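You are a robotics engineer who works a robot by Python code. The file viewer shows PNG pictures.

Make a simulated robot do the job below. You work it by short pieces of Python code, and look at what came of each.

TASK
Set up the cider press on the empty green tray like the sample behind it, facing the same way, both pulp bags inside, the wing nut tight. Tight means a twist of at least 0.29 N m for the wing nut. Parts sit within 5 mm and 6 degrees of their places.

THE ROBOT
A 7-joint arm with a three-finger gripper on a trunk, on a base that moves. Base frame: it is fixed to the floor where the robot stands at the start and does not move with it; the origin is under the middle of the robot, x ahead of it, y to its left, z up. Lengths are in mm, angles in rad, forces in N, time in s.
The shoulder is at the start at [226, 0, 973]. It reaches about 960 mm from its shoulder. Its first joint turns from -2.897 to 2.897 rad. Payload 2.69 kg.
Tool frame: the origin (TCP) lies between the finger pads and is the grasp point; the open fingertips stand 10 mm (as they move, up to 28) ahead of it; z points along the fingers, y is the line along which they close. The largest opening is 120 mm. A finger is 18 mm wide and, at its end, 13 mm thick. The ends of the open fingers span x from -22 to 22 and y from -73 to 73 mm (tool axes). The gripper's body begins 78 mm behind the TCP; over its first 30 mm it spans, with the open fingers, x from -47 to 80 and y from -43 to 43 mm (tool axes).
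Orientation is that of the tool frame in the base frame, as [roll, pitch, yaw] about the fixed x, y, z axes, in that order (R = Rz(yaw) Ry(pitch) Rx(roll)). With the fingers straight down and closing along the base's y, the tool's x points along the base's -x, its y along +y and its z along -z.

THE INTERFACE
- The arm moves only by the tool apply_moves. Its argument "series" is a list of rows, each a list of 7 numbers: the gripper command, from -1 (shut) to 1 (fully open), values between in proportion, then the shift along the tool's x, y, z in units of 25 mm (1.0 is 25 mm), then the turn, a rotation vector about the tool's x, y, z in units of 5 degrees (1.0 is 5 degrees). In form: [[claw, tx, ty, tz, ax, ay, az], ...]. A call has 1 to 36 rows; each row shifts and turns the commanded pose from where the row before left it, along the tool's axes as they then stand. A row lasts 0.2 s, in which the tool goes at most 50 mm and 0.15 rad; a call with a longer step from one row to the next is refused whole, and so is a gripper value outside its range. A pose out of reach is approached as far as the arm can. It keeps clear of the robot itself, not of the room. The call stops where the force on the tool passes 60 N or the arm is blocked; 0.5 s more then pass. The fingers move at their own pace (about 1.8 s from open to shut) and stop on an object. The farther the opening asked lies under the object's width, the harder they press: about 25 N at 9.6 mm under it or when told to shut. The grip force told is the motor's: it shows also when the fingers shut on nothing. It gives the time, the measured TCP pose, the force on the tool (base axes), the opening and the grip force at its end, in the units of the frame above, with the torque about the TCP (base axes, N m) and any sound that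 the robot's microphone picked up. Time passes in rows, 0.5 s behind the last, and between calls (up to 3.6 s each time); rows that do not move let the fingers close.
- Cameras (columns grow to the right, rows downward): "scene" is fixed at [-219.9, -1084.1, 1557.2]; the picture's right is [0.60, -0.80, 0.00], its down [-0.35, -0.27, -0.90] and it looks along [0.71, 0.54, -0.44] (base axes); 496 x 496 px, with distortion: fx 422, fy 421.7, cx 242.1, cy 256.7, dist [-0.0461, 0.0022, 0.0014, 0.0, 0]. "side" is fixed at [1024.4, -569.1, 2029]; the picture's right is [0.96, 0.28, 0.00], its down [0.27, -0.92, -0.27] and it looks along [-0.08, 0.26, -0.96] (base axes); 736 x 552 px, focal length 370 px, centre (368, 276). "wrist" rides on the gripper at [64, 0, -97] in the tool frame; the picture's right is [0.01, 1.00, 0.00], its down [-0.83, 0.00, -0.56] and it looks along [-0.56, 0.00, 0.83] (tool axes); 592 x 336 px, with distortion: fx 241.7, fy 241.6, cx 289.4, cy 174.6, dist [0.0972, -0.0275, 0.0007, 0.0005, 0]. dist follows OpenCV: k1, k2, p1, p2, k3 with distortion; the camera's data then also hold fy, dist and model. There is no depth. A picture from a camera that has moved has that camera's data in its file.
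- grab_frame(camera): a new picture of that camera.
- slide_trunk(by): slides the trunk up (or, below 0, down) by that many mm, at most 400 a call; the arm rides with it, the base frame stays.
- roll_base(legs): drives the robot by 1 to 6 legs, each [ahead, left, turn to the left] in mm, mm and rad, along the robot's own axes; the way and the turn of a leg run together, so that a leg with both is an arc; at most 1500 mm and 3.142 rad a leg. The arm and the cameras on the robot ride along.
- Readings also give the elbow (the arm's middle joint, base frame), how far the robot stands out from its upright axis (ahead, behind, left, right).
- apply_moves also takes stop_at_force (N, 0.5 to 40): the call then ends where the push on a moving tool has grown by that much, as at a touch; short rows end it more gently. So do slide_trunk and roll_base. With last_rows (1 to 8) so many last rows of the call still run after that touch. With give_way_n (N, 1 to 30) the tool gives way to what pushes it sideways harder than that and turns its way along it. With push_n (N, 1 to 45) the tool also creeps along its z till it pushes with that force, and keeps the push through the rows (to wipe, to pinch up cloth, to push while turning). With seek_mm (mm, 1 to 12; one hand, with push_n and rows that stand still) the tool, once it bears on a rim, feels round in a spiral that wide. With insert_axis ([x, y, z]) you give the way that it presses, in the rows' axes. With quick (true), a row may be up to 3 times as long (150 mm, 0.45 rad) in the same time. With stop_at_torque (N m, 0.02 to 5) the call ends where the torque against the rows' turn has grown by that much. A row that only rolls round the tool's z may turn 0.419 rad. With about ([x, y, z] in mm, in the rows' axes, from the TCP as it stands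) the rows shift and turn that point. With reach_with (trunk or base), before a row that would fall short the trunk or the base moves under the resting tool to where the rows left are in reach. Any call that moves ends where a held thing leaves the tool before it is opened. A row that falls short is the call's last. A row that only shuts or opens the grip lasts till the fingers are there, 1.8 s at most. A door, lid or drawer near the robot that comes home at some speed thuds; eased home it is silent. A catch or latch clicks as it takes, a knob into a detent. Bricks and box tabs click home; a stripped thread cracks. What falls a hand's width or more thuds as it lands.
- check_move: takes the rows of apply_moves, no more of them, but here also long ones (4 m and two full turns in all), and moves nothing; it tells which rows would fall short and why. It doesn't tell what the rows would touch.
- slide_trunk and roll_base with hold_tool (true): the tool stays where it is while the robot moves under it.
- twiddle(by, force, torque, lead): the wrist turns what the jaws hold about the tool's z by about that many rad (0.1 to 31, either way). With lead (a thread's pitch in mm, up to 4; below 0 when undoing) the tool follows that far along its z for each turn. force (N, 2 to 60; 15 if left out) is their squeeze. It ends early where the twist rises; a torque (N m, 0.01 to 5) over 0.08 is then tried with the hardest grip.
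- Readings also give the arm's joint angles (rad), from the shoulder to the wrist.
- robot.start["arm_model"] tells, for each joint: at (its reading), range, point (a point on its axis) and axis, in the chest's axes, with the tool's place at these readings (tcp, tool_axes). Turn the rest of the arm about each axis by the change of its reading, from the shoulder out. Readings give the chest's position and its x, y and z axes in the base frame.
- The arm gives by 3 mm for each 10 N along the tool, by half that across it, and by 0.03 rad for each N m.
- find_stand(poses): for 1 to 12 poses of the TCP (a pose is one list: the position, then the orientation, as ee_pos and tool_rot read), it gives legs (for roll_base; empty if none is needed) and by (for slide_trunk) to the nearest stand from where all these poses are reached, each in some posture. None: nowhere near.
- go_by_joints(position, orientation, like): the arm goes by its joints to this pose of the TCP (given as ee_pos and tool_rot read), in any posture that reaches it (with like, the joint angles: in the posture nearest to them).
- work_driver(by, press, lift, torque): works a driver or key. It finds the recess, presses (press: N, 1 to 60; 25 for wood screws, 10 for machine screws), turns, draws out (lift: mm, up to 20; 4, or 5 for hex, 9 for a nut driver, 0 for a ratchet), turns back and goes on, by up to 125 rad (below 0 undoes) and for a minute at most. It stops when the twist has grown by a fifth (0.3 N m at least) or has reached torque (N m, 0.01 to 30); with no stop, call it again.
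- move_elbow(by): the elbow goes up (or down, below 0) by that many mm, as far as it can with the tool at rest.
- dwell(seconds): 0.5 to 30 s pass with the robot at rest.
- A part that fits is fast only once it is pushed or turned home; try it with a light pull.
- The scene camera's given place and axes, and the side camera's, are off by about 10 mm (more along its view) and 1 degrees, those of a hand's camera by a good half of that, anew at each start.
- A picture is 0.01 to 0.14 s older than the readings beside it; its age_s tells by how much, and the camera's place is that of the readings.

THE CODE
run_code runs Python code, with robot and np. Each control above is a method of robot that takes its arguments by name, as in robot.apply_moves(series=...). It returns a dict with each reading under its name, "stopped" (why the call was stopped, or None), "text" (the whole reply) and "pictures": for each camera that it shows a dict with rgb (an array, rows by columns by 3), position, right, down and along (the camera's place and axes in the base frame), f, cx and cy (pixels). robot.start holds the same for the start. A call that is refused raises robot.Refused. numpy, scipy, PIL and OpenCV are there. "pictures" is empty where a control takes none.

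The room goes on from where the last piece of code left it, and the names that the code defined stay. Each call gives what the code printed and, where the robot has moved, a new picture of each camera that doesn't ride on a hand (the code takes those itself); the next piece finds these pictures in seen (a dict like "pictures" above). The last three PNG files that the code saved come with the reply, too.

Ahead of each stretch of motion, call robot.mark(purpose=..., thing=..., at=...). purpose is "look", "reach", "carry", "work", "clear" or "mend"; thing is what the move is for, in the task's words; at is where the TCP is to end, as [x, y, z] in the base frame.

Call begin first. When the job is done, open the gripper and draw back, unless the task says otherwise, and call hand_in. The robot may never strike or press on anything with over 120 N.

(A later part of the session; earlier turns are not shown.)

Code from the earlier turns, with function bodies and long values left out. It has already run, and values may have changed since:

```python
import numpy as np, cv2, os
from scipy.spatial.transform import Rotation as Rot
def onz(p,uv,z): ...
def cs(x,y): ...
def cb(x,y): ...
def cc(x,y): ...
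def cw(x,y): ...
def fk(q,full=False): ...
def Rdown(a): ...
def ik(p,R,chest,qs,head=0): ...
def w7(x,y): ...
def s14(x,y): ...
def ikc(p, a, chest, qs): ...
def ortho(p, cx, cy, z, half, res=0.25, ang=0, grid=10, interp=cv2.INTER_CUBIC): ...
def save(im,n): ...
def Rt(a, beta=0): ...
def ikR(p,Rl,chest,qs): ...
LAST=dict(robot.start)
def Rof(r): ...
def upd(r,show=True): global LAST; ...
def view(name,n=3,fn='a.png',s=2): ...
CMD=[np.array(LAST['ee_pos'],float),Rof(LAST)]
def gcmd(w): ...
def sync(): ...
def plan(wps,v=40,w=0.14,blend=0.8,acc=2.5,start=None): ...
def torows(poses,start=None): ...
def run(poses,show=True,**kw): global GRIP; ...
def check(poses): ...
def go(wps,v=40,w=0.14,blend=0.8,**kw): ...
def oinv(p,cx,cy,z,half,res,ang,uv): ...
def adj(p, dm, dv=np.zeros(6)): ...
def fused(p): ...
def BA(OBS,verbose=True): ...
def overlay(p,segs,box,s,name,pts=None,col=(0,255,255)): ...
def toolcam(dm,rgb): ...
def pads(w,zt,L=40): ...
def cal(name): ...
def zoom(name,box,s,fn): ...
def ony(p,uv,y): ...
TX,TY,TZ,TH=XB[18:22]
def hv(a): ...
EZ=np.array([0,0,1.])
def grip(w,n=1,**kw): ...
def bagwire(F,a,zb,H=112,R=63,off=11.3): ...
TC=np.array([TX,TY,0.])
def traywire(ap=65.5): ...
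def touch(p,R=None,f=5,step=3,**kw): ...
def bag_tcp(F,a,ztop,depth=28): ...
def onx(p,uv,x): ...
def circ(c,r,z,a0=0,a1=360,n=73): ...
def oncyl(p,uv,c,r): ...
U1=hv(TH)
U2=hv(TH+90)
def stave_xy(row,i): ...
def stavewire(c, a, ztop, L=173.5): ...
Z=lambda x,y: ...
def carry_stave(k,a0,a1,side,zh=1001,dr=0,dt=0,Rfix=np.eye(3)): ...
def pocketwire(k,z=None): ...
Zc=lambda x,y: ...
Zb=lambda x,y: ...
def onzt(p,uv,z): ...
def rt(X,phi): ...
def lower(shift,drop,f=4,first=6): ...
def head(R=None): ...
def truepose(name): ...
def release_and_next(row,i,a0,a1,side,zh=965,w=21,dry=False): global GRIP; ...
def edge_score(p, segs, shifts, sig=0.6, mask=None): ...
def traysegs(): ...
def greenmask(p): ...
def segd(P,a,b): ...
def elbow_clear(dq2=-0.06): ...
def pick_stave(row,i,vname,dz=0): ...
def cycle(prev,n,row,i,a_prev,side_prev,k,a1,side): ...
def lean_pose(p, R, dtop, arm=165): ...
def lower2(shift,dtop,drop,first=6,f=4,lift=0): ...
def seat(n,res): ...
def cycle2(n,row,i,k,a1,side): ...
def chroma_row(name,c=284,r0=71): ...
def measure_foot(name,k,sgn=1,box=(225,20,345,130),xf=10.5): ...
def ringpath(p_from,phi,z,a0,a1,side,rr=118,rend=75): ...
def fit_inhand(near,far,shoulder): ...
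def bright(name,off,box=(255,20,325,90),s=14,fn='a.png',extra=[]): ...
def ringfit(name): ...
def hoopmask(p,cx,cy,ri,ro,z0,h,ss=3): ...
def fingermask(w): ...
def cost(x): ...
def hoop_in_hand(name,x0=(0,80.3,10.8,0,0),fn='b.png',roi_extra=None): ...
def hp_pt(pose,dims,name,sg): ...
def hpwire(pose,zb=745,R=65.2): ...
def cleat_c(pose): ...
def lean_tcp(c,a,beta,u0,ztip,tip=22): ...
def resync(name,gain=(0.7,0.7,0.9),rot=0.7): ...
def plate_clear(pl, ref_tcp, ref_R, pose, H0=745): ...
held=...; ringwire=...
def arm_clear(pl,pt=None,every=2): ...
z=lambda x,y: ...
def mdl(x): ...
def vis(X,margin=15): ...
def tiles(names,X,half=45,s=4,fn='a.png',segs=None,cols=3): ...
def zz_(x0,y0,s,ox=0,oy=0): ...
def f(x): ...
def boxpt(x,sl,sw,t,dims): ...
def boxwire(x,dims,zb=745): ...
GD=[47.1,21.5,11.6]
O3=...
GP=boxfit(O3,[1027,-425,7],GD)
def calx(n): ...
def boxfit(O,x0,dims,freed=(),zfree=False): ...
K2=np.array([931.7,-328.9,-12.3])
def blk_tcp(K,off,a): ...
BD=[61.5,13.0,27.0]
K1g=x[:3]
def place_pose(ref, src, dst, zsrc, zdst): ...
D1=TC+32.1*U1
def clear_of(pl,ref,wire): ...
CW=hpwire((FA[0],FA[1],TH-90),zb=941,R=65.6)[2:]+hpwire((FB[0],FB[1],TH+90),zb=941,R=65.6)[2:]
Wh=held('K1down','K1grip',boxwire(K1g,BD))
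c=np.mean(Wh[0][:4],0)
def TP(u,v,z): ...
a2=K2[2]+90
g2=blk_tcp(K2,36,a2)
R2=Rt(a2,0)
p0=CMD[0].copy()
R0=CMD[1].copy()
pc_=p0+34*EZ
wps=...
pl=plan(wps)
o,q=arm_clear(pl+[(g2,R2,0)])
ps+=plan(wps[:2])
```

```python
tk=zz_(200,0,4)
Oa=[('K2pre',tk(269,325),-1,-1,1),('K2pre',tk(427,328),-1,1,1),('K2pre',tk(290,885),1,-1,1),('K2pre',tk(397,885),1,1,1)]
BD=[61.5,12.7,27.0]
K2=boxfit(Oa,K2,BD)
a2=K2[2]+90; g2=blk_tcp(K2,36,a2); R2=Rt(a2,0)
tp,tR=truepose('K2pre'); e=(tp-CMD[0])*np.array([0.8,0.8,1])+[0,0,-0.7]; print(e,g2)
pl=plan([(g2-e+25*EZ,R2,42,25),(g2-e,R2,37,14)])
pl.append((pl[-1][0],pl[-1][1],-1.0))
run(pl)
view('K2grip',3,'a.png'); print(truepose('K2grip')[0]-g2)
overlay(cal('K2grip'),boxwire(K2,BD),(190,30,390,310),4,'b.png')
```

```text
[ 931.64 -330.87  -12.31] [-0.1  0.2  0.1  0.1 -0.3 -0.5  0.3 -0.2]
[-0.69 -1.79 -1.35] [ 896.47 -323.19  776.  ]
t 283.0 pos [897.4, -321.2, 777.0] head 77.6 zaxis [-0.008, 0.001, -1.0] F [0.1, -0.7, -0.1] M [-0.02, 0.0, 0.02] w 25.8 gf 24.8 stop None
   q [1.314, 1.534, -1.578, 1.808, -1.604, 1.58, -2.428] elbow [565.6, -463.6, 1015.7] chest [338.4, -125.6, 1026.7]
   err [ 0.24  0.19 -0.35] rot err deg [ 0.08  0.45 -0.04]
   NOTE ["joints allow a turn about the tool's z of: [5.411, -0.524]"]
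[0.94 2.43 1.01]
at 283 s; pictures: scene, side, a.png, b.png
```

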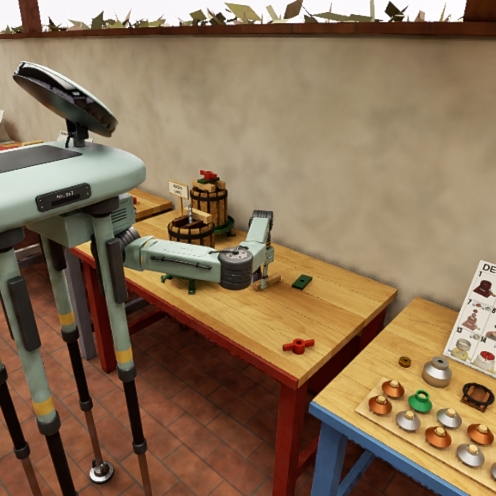

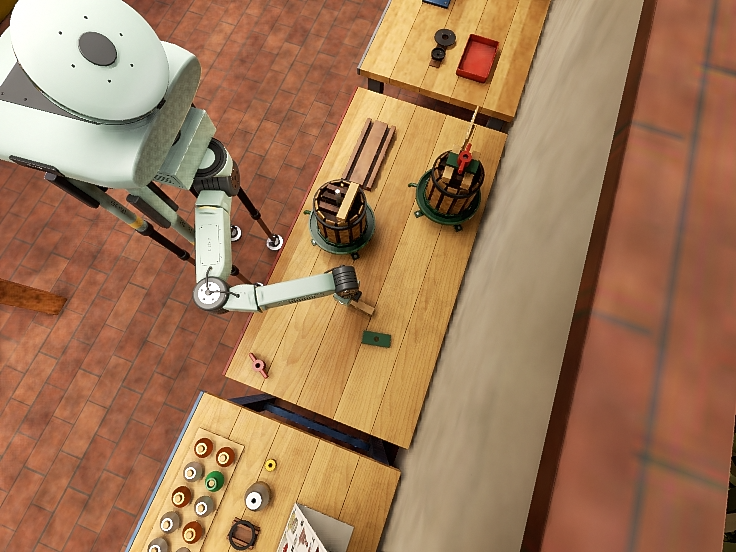

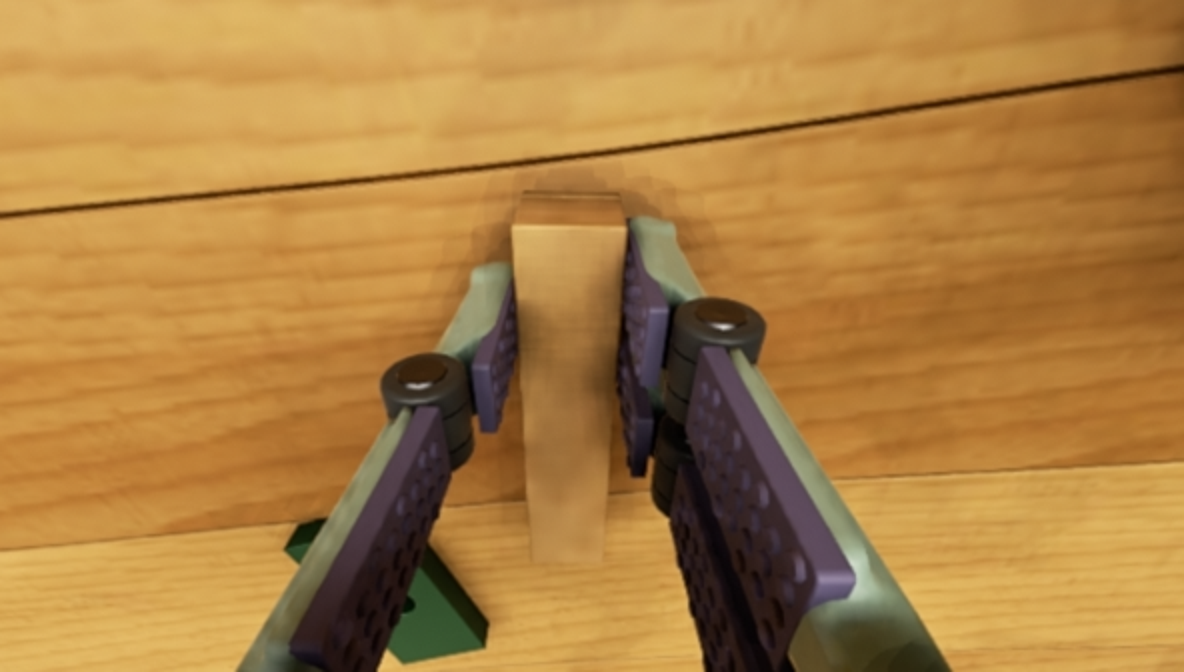

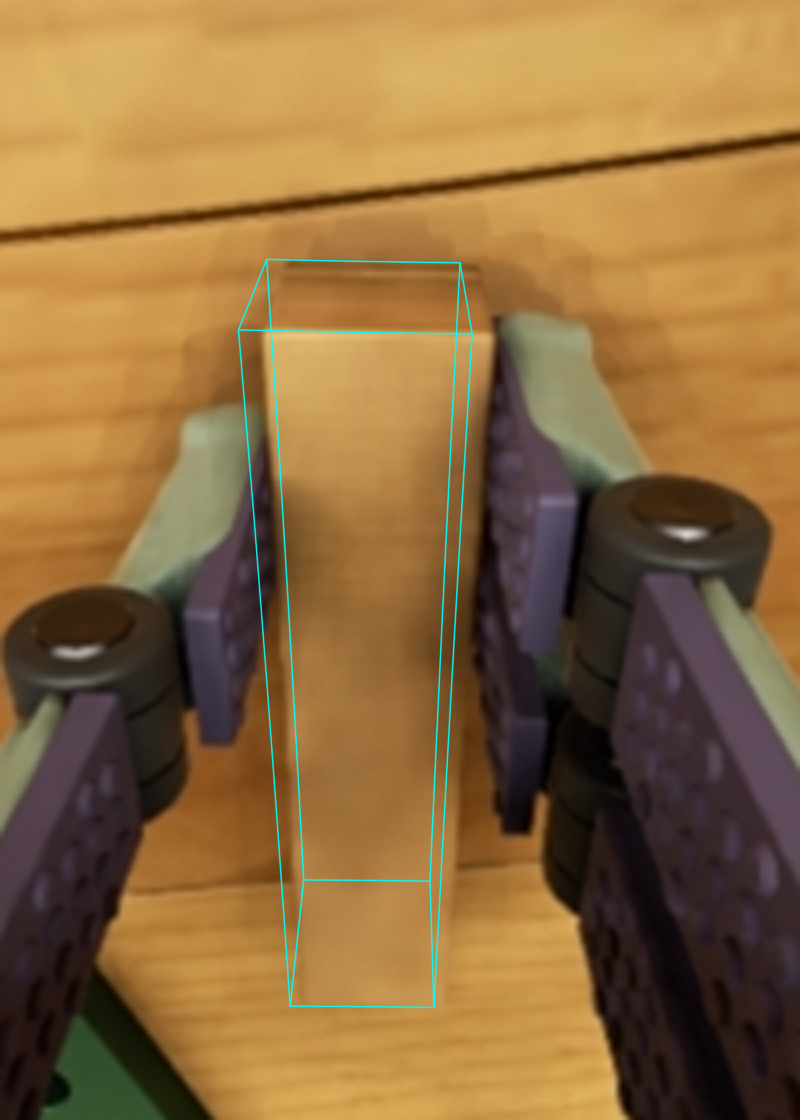

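```python
tk=zz_(190,30,4)
Oa=[('K2grip',tk(263,332),-1,-1,1),('K2grip',tk(493,333),-1,1,1),('K2grip',tk(303,1007),1,-1,1),('K2grip',tk(446,1007),1,1,1),('K2grip',tk(287,261),-1,-1,0),('K2grip',tk(480,266),-1,1,0)]
K2g=boxfit(Oa,K2,BD)
D2=TC-32.1*U1
gK2,RK2=place_pose('K2grip',K2g,(D2[0],D2[1],TH-90),745,980.5); print(gK2,rt(gK2,TH),Rot.from_matrix(RK2@Rt(TH,0).T).as_rotvec(degrees=True))
RK2=Rt(TH,0); hov=gK2+16*EZ
wps=[(CMD[0]+[0,0,35],R2,None,25),(TP(35,-185,975),Rt(42,0),None),(TP(-40,-95,1048),Rt(8,0),None),(TP(-58,-10,1046),Rt(TH,0),None,35),(hov-9*U1+4*EZ,RK2,None,25),(hov,RK2,None,14)]
pl=plan(wps)
print(clear_of(pl,'K2grip',boxwire(K2g,BD))); print(check(pl),len(pl)); print([x[0] for x in arm_clear(pl)[0]])
def finger_pts(w):
    # rough hull of the three fingers in tool axes
    P=[]
    for s,hx in((1,22),(-1,9)):
        for z,yo,ex in((22,13.4,0),(0,13.4,0),(-20,16,2),(-30,20,2),(-40,20,2),(-60,24,2)):
            for x in np.linspace(-hx-ex,hx+ex,7):
                for y in (0,yo/2,yo): P.append([x,s*(w/2+y),z])
    return np.array(P)
def finger_clear(pl,w):
    out=[]
    for p_,R_,g_ in pl:
        X=finger_pts(w)@R_.T+p_; rr=np.linalg.norm(X[:,:2]-TC[:2],axis=1); dz=np.maximum(X[:,2]-1040.6,0)
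        out.append(int(np.hypot(np.maximum(rr-7,0),dz).min()))
    return out
print(finger_clear(pl+[(gK2,RK2,0)],26),finger_clear([(gK2,RK2,0)],33))
```

```text
[ 932.35 -328.51  -12.43] [-0.2 -0.1  0.6  0.7 -0.  -0.2  0.1  0.2 -0.2 -0.1 -0.2 -0.4]
[ 772.95  -35.3  1012.51] [ -32.06   35.79 1012.51] [ 0.49 -0.03  0.08]
[(749, 241), (763, 241), (788, 234), (819, 219), (852, 202), (885, 186), (917, 170), (944, 153), (963, 132), (979, 111), (995, 92), (1009, 75), (1015, 55), (1014, 42), (1011, 41), (1006, 36), (1000, 27), (997, 22), (996, 20)]
every row is in reach 19
[266, 259, 242, 245, 248, 253, 255, 240, 218, 211, 211]
[214, 214, 208, 194, 179, 164, 150, 134, 115, 96, 79, 64, 41, 23, 20, 15, 9, 8, 7, 5] [4]
at 283 s; pictures: scene, side
```

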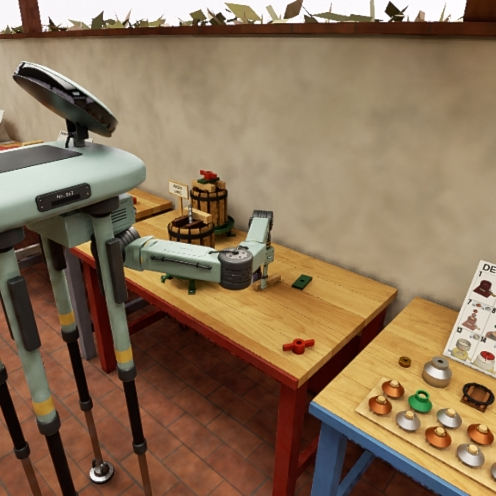

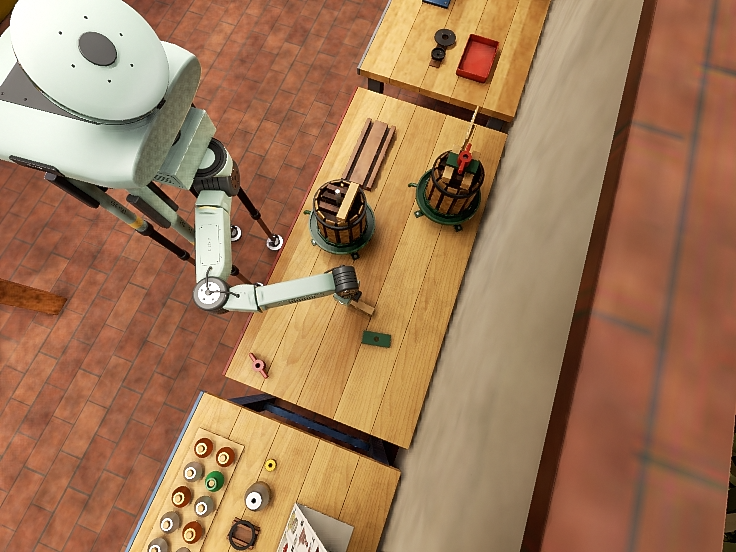

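```python
robot.mark(purpose='carry',thing='block',at=gK2.tolist())
run(pl)
view('K2hov',3,'a.png')
Wh=held('K2hov','K2grip',boxwire(K2g,BD))
c=np.mean(Wh[0][:4],0); print(rt(c,TH), [rt(x,TH) for x in Wh[0][:4]])
KW1=boxwire((D1[0],D1[1],TH+90),BD,980.5)
overlay(cal('K2hov'),Wh+ringwire()+CW+KW1,(170,0,470,300),4,'b.png')
```

```text
t 287.1 pos [773.0, -36.7, 1029.4] head -4.6 zaxis [-0.003, 0.0, -1.0] F [0.3, 0.8, -1.3] M [0.03, 0.01, -0.03] w 25.8 gf 24.3 stop None
   q [0.967, 2.018, -1.103, 2.094, -0.946, 1.707, -0.206] elbow [646.7, -366.7, 1196.6] chest [338.0, -124.4, 1025.8]
   err [ 0.05 -1.4   0.89] rot err deg [0.01 0.15 0.16]
   NOTE ["joints allow a turn about the tool's z of: [3.316, -2.967]"]
[-32.6   -1.46 997.41] [array([-19.88, -62.95, 997.88]), array([-45.28, -62.96, 997.94]), array([-45.33,  60.04, 996.94]), array([-19.93,  60.05, 996.88])]
at 287 s; pictures: scene, side, a.png, b.png
```

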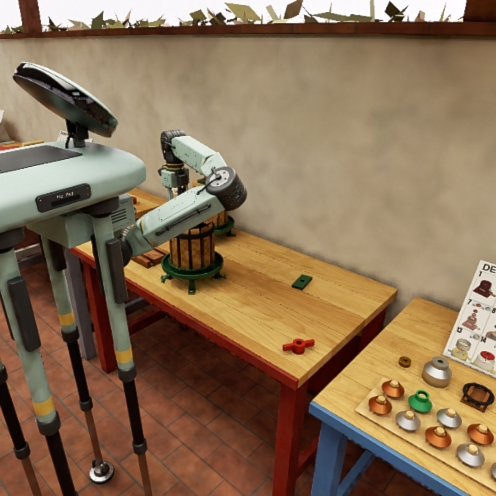

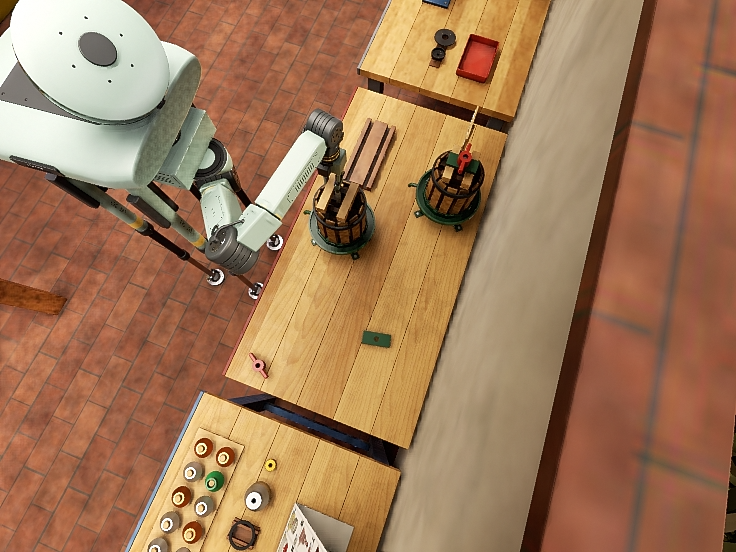

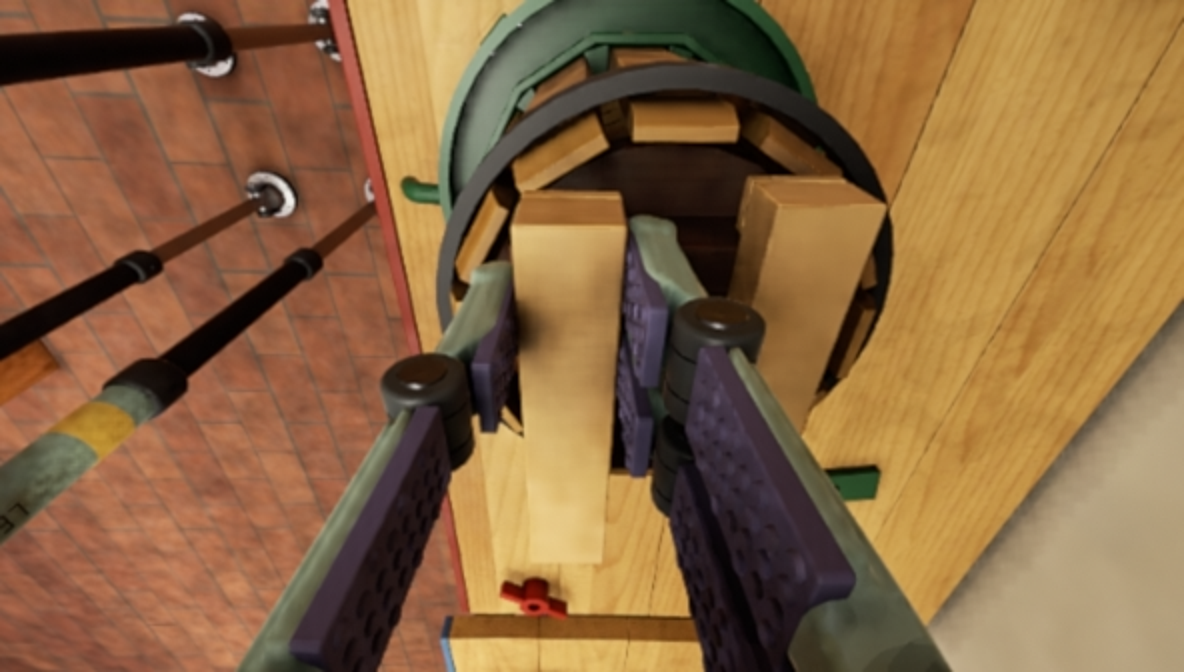

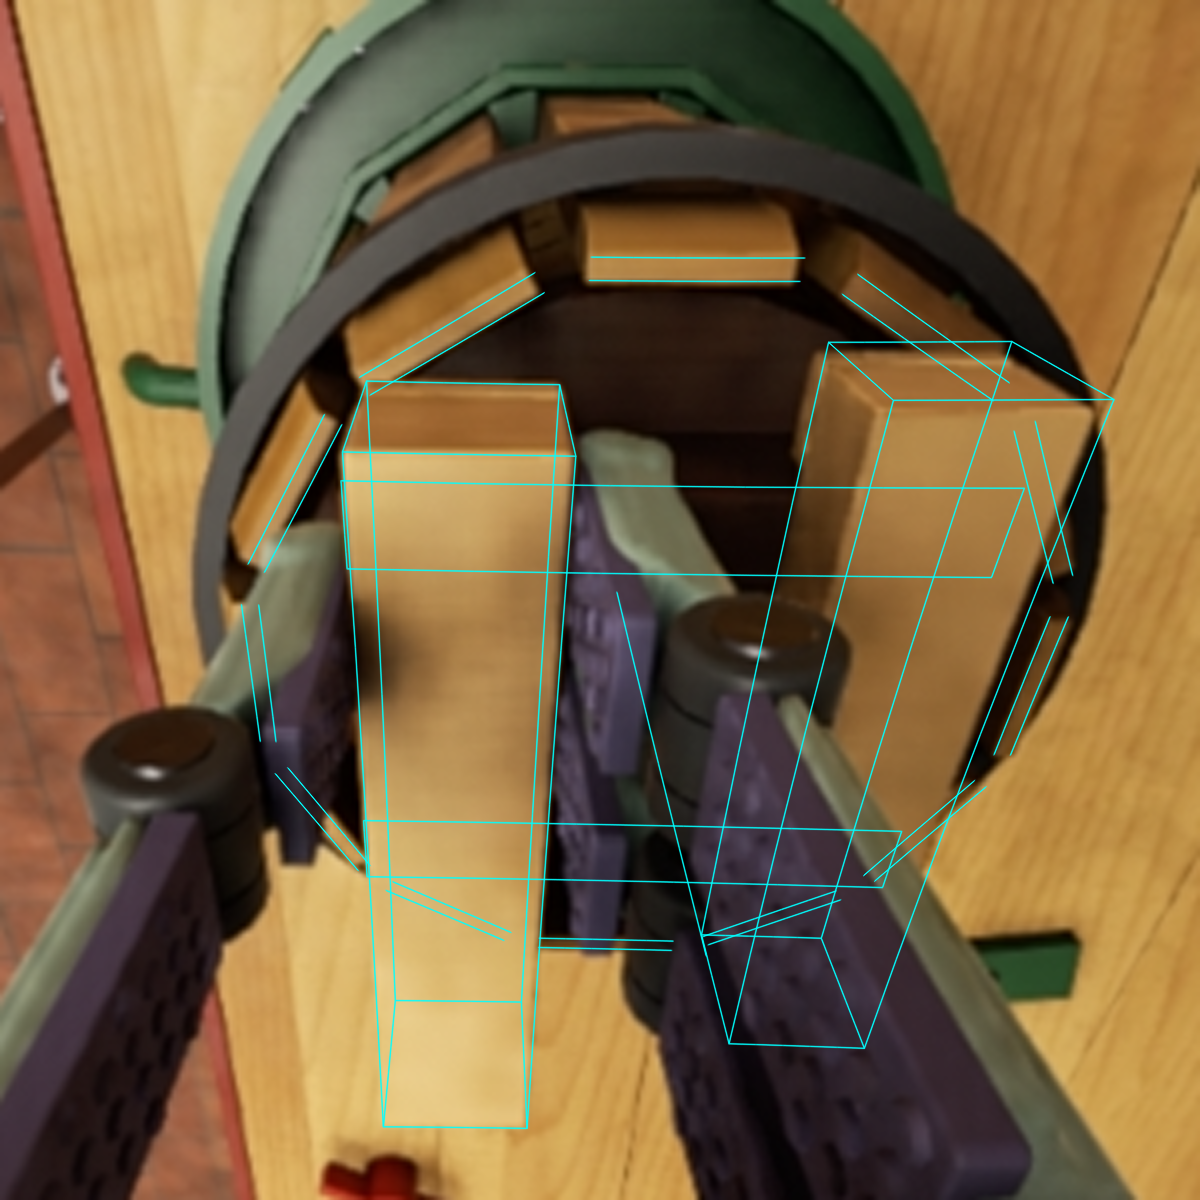

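```python
r=lower2(0.8*U2,np.zeros(3),22,first=5,f=4)
view('K2down',3,'a.png')
Wh=held('K2down','K2grip',boxwire(K2g,BD))
c=np.mean(Wh[0][:4],0); print(rt(c,TH), [rt(x,TH) for x in Wh[0][:4]])
tk=zz_(0,0,2)
O3b=O3[:5]+[('K1pre',cw(580,616),-1,-1,1),('K1pre',cw(722,616),1,-1,1),('K1pre',cw(579,579),-1,1,1),('K1pre',cw(579,564),-1,1,0),('K1pre',cw(724,564),1,1,0),('K2pre',cw(440,548),1,-1,1),('K2pre',cw(506,532),1,1,1),('K2pre',cw(508,519),1,1,0)]
x=boxfit(O3b,GP,GD,(0,1,2)); GP=x[:3]
```

```text
t 288.9 pos [771.6, -34.2, 1013.4] head -4.6 zaxis [-0.001, 0.0, -1.0] F [0.3, 0.3, 1.2] M [0.01, -0.02, -0.04] w 25.8 gf 24.9 stop stopped in row 6: the force on the tool changed by as much as was asked; the commanded pose now lies on the row's line, as far along as the tool got
   q [0.967, 2.004, -1.127, 2.129, -0.969, 1.679, -0.19] elbow [647.1, -368.8, 1190.6] chest [337.9, -124.5, 1025.8]
STOPPED: stopped in row 6: the force on the tool changed by as much as was asked; the commanded pose now lies on the row's line, as far along as the tool got
[-33.53   0.68 982.09] [array([-20.78, -60.81, 982.6 ]), array([-46.18, -60.83, 982.62]), array([-46.28,  62.16, 981.58]), array([-20.88,  62.18, 981.56])]
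[1029.01 -426.67    5.51   47.78   21.01    9.  ] [-1.9  2.9 -0.2  1.1 -0.3  0.6 -0.1  0.7 -0.6 -0.  -0.3 -1.5 -1.5 -1.  -0.5 -0.9 -0.4 -0.  -0.2  0.2  0.6 -0.1  0.3  1.   0.3  0.9]
at 289 s; pictures: scene, side, a.png
```

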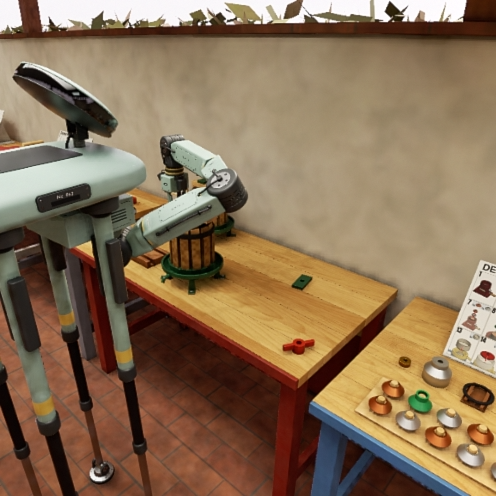

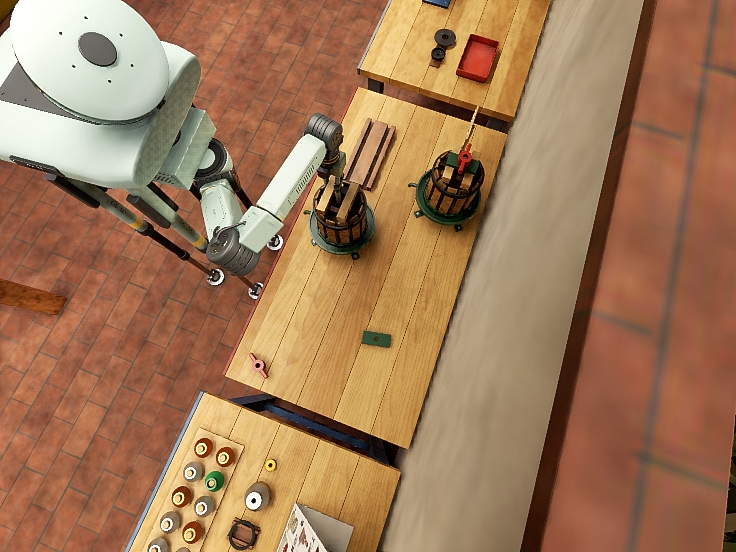

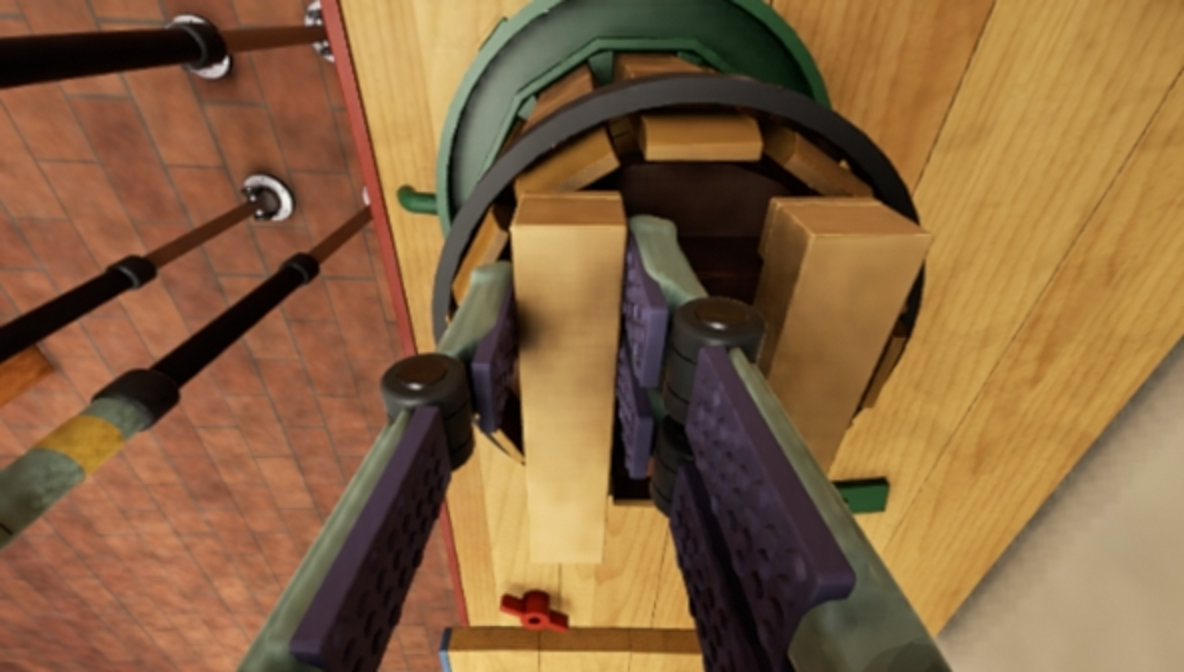

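```python
GD=[47.5,21.2,10.0]
aG=GP[2]-90; gG=np.array([GP[0],GP[1],769.5]); RG=Rt(aG,0)
p0=CMD[0].copy(); R0=CMD[1].copy(); pc_=p0+60*EZ
wps=[(p0+15*EZ,R0,None,16),(pc_,R0,None,35),(TP(50,-80,1072),Rt(-30,0),50),(gG+[-35,55,175],Rt(-72,0),64),(gG+62*EZ,RG,66,35)]
pl=plan(wps); o,q=arm_clear(pl+[(gG,RG,0)])
print([x[0] for x in o],q)
print(check(pl+[(gG,RG,0)])); print([np.round(rt(p_,TH)).tolist() for p_,_,_ in pl]); print(finger_clear(pl,40))
```

```text
[202, 231, 254, 270, 277, 293, 317, 328, 321, 313, 312, 312] [ 0.97  1.6  -1.68  1.01 -1.49  1.49 -0.07]
every row is in reach
[[-33.0, 37.0, 1016.0], [-33.0, 37.0, 1028.0], [-33.0, 36.0, 1052.0], [-23.0, 22.0, 1071.0], [-2.0, -7.0, 1073.0], [20.0, -39.0, 1072.0], [43.0, -70.0, 1070.0], [65.0, -98.0, 1060.0], [87.0, -125.0, 1044.0], [109.0, -152.0, 1027.0], [131.0, -178.0, 1010.0], [153.0, -205.0, 993.0], [175.0, -232.0, 976.0], [197.0, -259.0, 959.0], [216.0, -281.0, 938.0], [228.0, -297.0, 911.0], [238.0, -310.0, 881.0], [248.0, -323.0, 854.0], [253.0, -331.0, 837.0], [255.0, -333.0, 832.0]]
[6, 7, 6, 8, 15, 18, 44, 77, 109, 139, 171, 205, 239, 273, 302, 321, 339, 355, 365, 368]
at 289 s; pictures: scene, side
```

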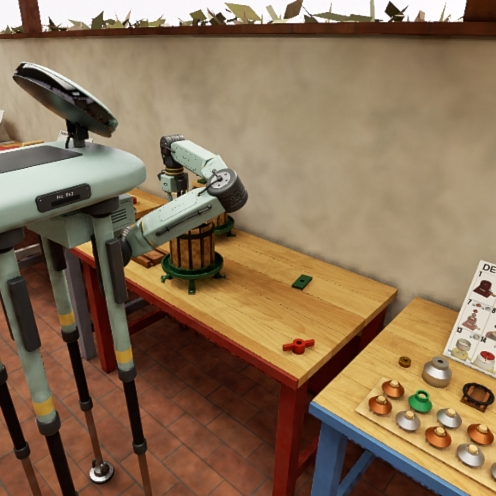

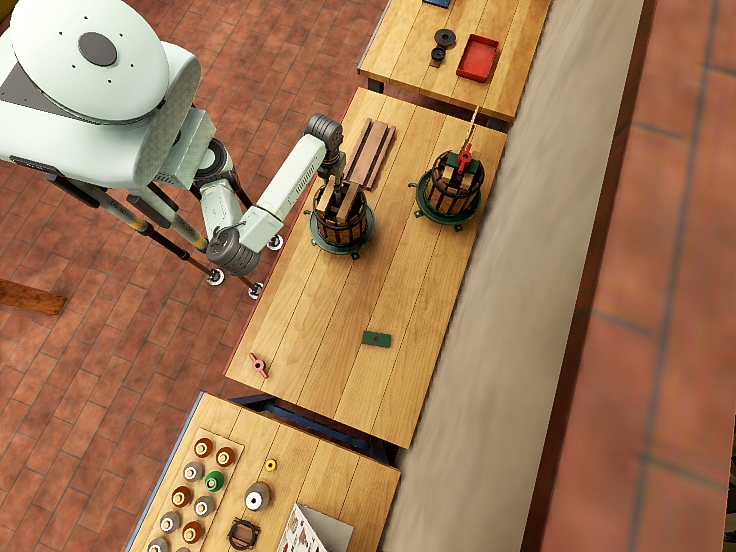

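```python
pc_=p0+64*EZ
wps=[(p0+15*EZ,R0,None,16),(pc_,R0,None,35),(TP(50,-80,1076),Rt(-30,0),50),(gG+[-35,55,175],Rt(-72,0),64),(gG+62*EZ,RG,66,35)]
robot.mark(purpose='clear',thing='block',at=pc_.tolist())
ps=[(p0,R0,gcmd(33))]; GRIP=gcmd(33)
ps+=plan(wps[:2])
run(ps)
view('K2rel',3,None)
robot.mark(purpose='reach',thing='green plate',at=gG.tolist())
run(plan(wps[2:]))
view('Gpre',3,'a.png')
overlay(cal('Gpre'),boxwire(GP,GD),(200,20,380,220),5,'c.png')
KW2=boxwire((D2[0],D2[1],TH+90),BD,980.5)
overlay(cal('K2rel'),KW1+KW2+ringwire()+CW,(170,0,470,300),4,'b.png')
```

```text
t 290.8 pos [769.6, -34.3, 1078.6] head -4.6 zaxis [-0.001, 0.0, -1.0] F [-0.2, 0.7, 0.3] M [-0.01, -0.01, 0.02] w 33.2 gf 0.1 stop None
   q [0.925, 2.025, -1.007, 1.998, -0.902, 1.829, -0.187] elbow [653.9, -357.1, 1201.6] chest [338.0, -124.4, 1026.3]
   err [-2.  -0.1  1.2] rot err deg [-0. -0. -0.]
   NOTE ["joints allow a turn about the tool's z of: [3.142, -2.967]"]
t 294.9 pos [1028.0, -424.5, 829.2] head -84.3 zaxis [-0.004, -0.002, -1.0] F [-0.3, -0.8, 0.4] M [-0.01, 0.01, 0.03] w 66.0 gf 0.0 stop None
   q [0.99, 1.66, -1.613, 1.023, -1.475, 1.585, -0.063] elbow [667.2, -404.4, 1056.2] chest [337.9, -124.4, 1026.3]
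   err [-1.01  2.17 -2.3 ] rot err deg [-0.11  0.22  0.17]
   NOTE ["joints allow a turn about the tool's z of: [2.967, -2.793]"]
at 295 s; pictures: scene, side, a.png, c.png, b.png
```

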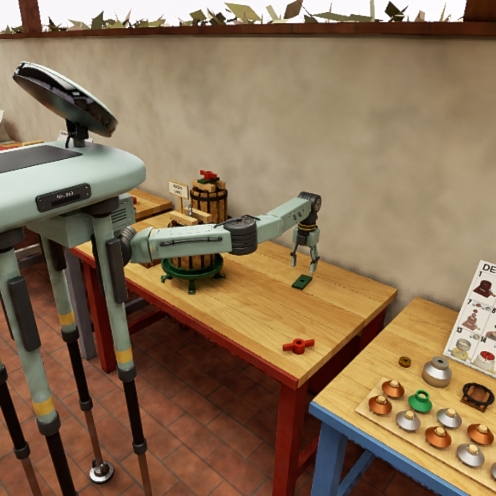

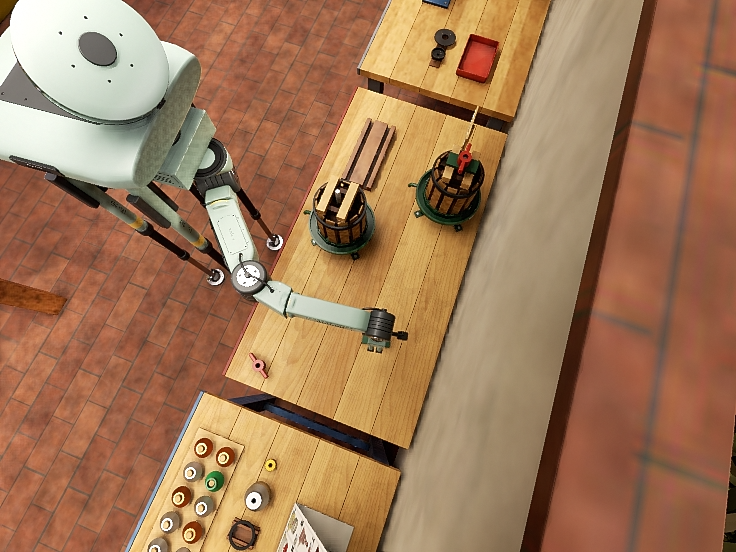

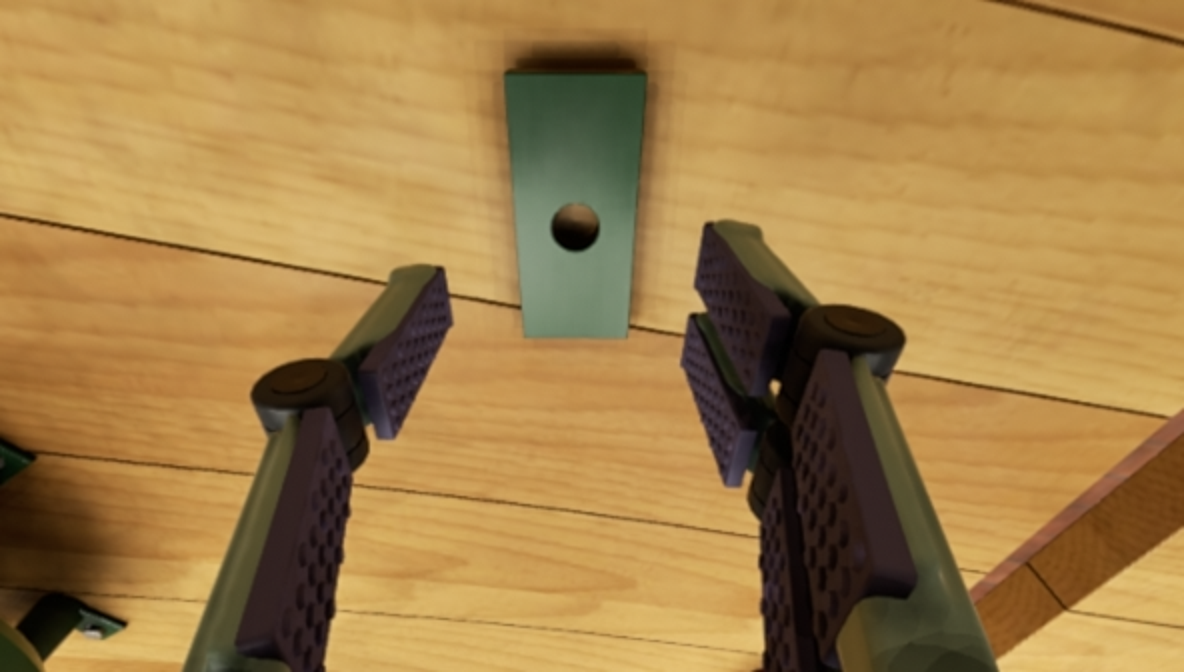

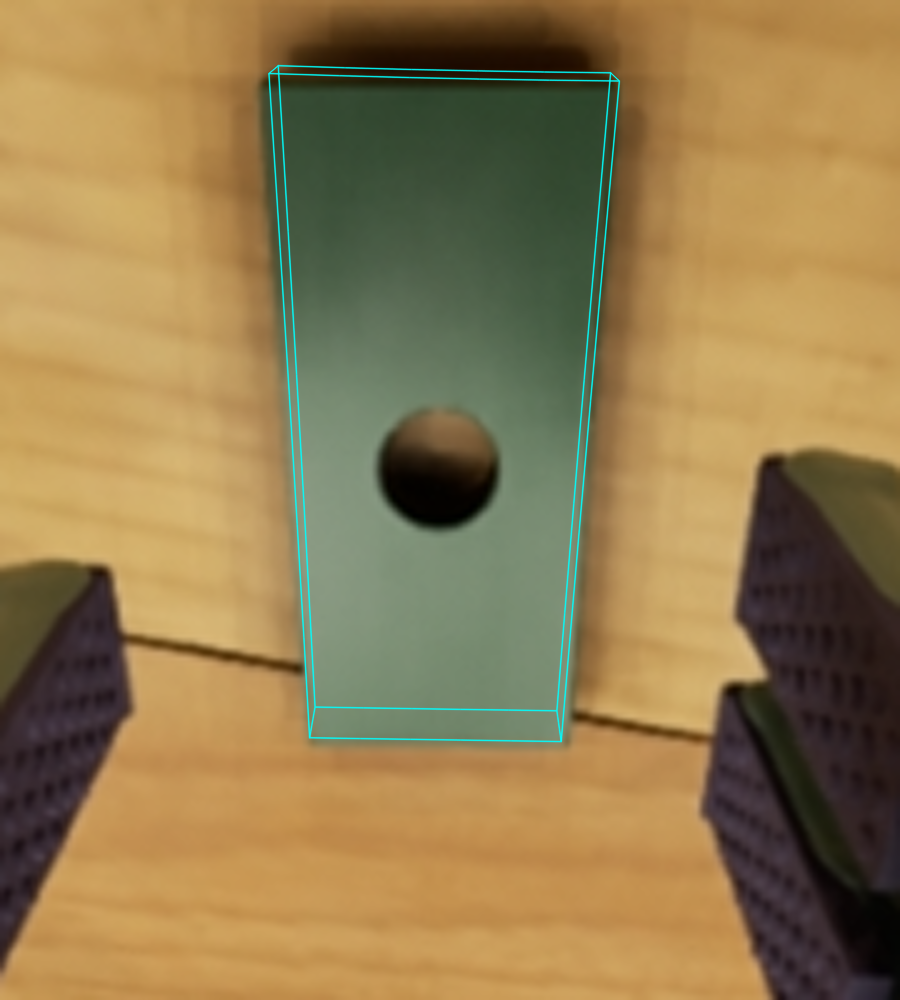

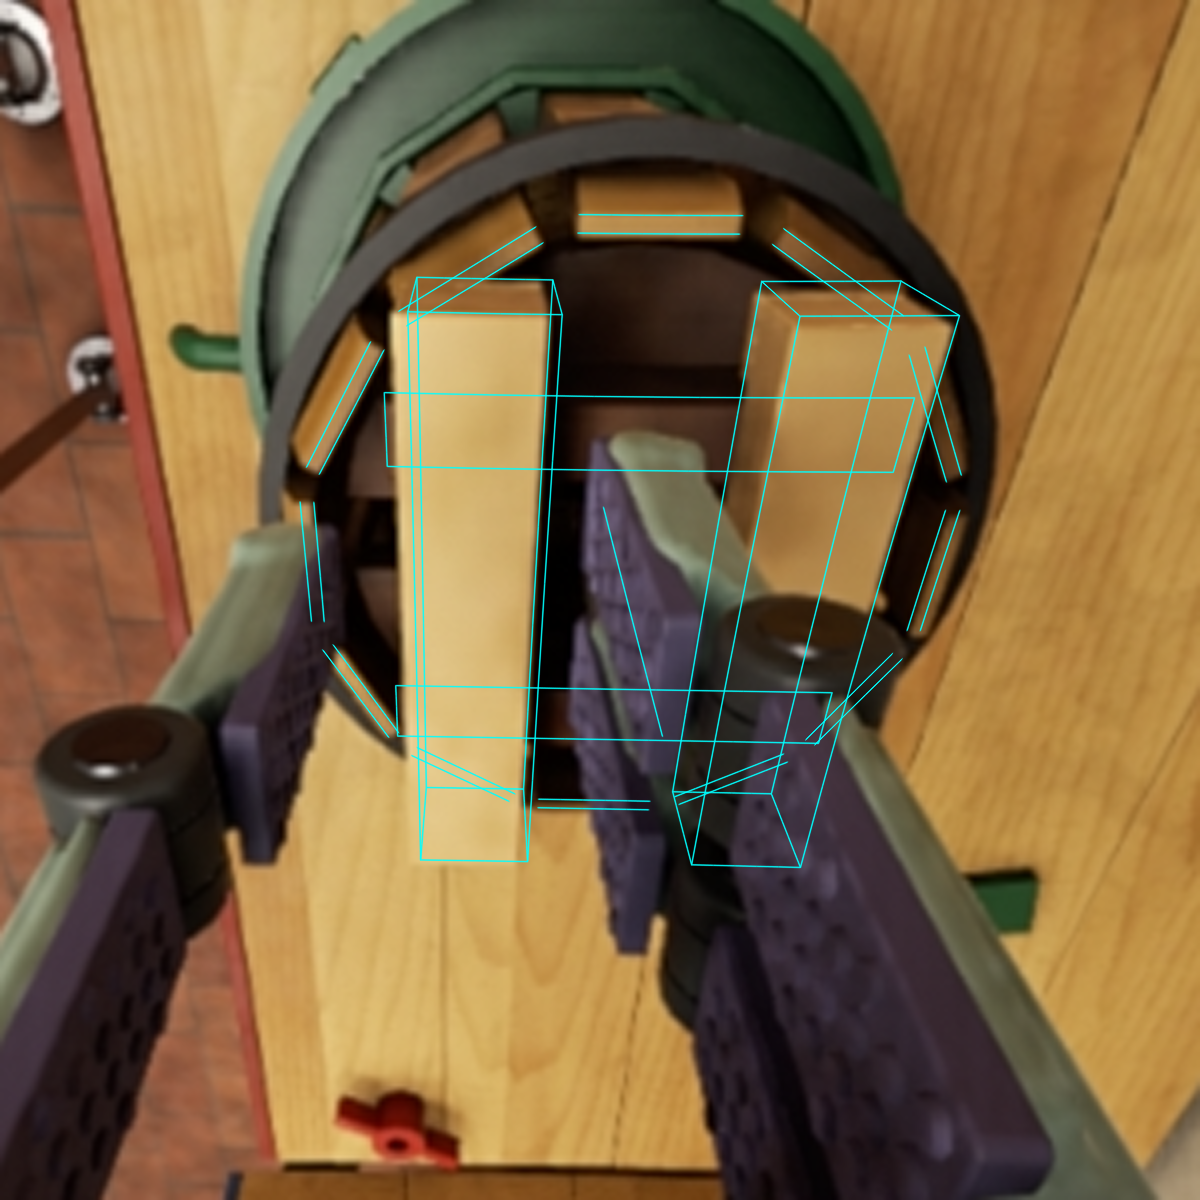

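```python
tk=zz_(200,20,5)
Oa=[('Gpre',tk(261,82),1,1,1),('Gpre',tk(617,86),1,-1,1),('Gpre',tk(310,745),-1,1,1),('Gpre',tk(568,746),-1,-1,1)]
x=boxfit(Oa,GP,GD,(0,1)); GP=x[:3]; GD=[x[3],x[4],10.0]
pG=cal('Gpre'); hp_=[onz(pG,tk(*u),755) for u in[(377,467),(500,467),(439,406),(439,531)]]; print(np.round(hp_,1))
aG=GP[2]-90; gG=np.array([GP[0],GP[1],769.5]); RG=Rt(aG,0)
tp,tR=truepose('Gpre'); e=(tp-CMD[0])*np.array([0.5,0.5,1]); print(e,gG)
pl=plan([(gG-e+25*EZ,RG,58,25),(gG-e,RG,54,12)])
r=run(pl)
print(LAST['ee_pos'])
```

```text
[1028.02 -426.81    6.22   47.75   21.67] [-0.1  0.2  0.2 -0.2  0.1 -0.  -0.2  0. ]
[[1027.6 -417.8  755. ]
 [1029.6 -435.6  755. ]
 [1037.4 -425.8  755. ]
 [1018.8 -427.8  755. ]]
[-0.48  0.53 -2.05] [1028.02 -426.81  769.5 ]
t 296.5 pos [1027.3, -426.8, 770.8] head -83.9 zaxis [-0.005, 0.001, -1.0] F [0.0, 0.4, 1.2] M [-0.03, -0.04, 0.0] w 54.8 gf 0.2 stop None
   q [0.986, 1.583, -1.658, 1.014, -1.515, 1.506, -0.073] elbow [670.4, -405.2, 1026.9] chest [338.0, -124.5, 1026.3]
   err [-1.2   0.53 -0.75] rot err deg [ 0.06  0.29 -0.15]
   NOTE ["joints allow a turn about the tool's z of: [3.142, -2.793]"]
[1027.3, -426.8, 770.8]
at 296 s; pictures: scene, side
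```

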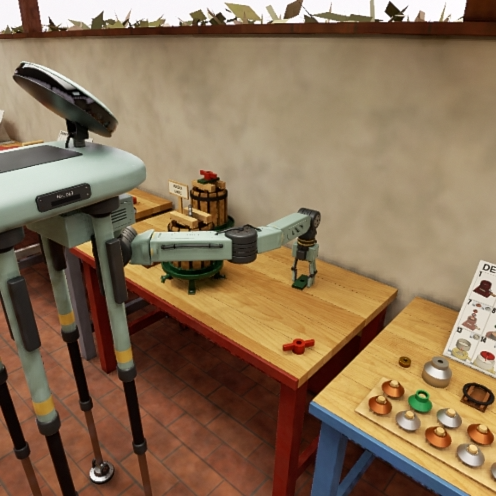

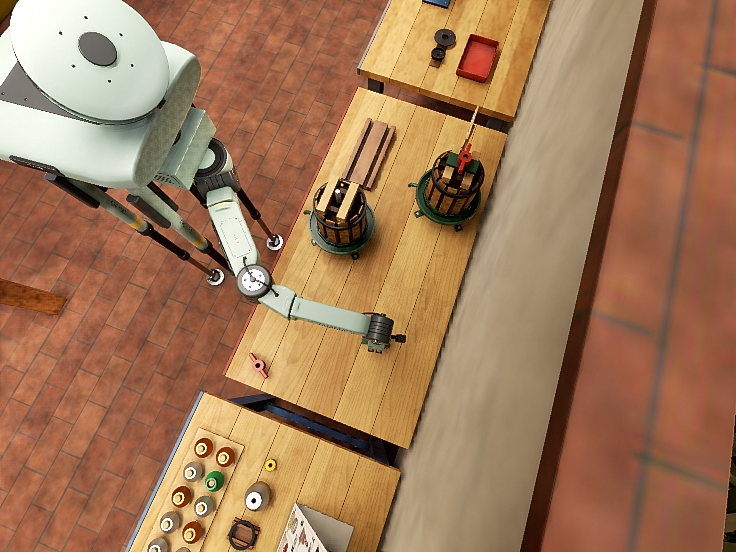

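```python
p=CMD[0]+[0.3,0,-1.6]
r=run([(p,RG,gcmd(48)),(p,RG,-1.0)])
view('Ggrip',3,'a.png')
overlay(cal('Ggrip'),boxwire(GP,GD)+[[np.array([GP[0],GP[1],755])+9*hv(t) for t in range(0,361,15)]],(190,30,390,260),5,'b.png')
```

```text
t 297.6 pos [1028.2, -427.6, 768.3] head -83.9 zaxis [-0.003, 0.001, -1.0] F [-1.0, 0.2, 1.9] M [0.02, -0.22, 0.02] w 44.1 gf 24.6 stop None
   q [0.984, 1.581, -1.658, 1.014, -1.515, 1.504, -0.073] elbow [667.6, -402.6, 1028.3] chest [338.1, -124.7, 1027.1]
   err [-0.6  -0.27 -1.65] rot err deg [ 0.07  0.18 -0.15]
   NOTE ["joints allow a turn about the tool's z of: [3.142, -2.793]"]
at 298 s; pictures: scene, side, a.png, b.png
```

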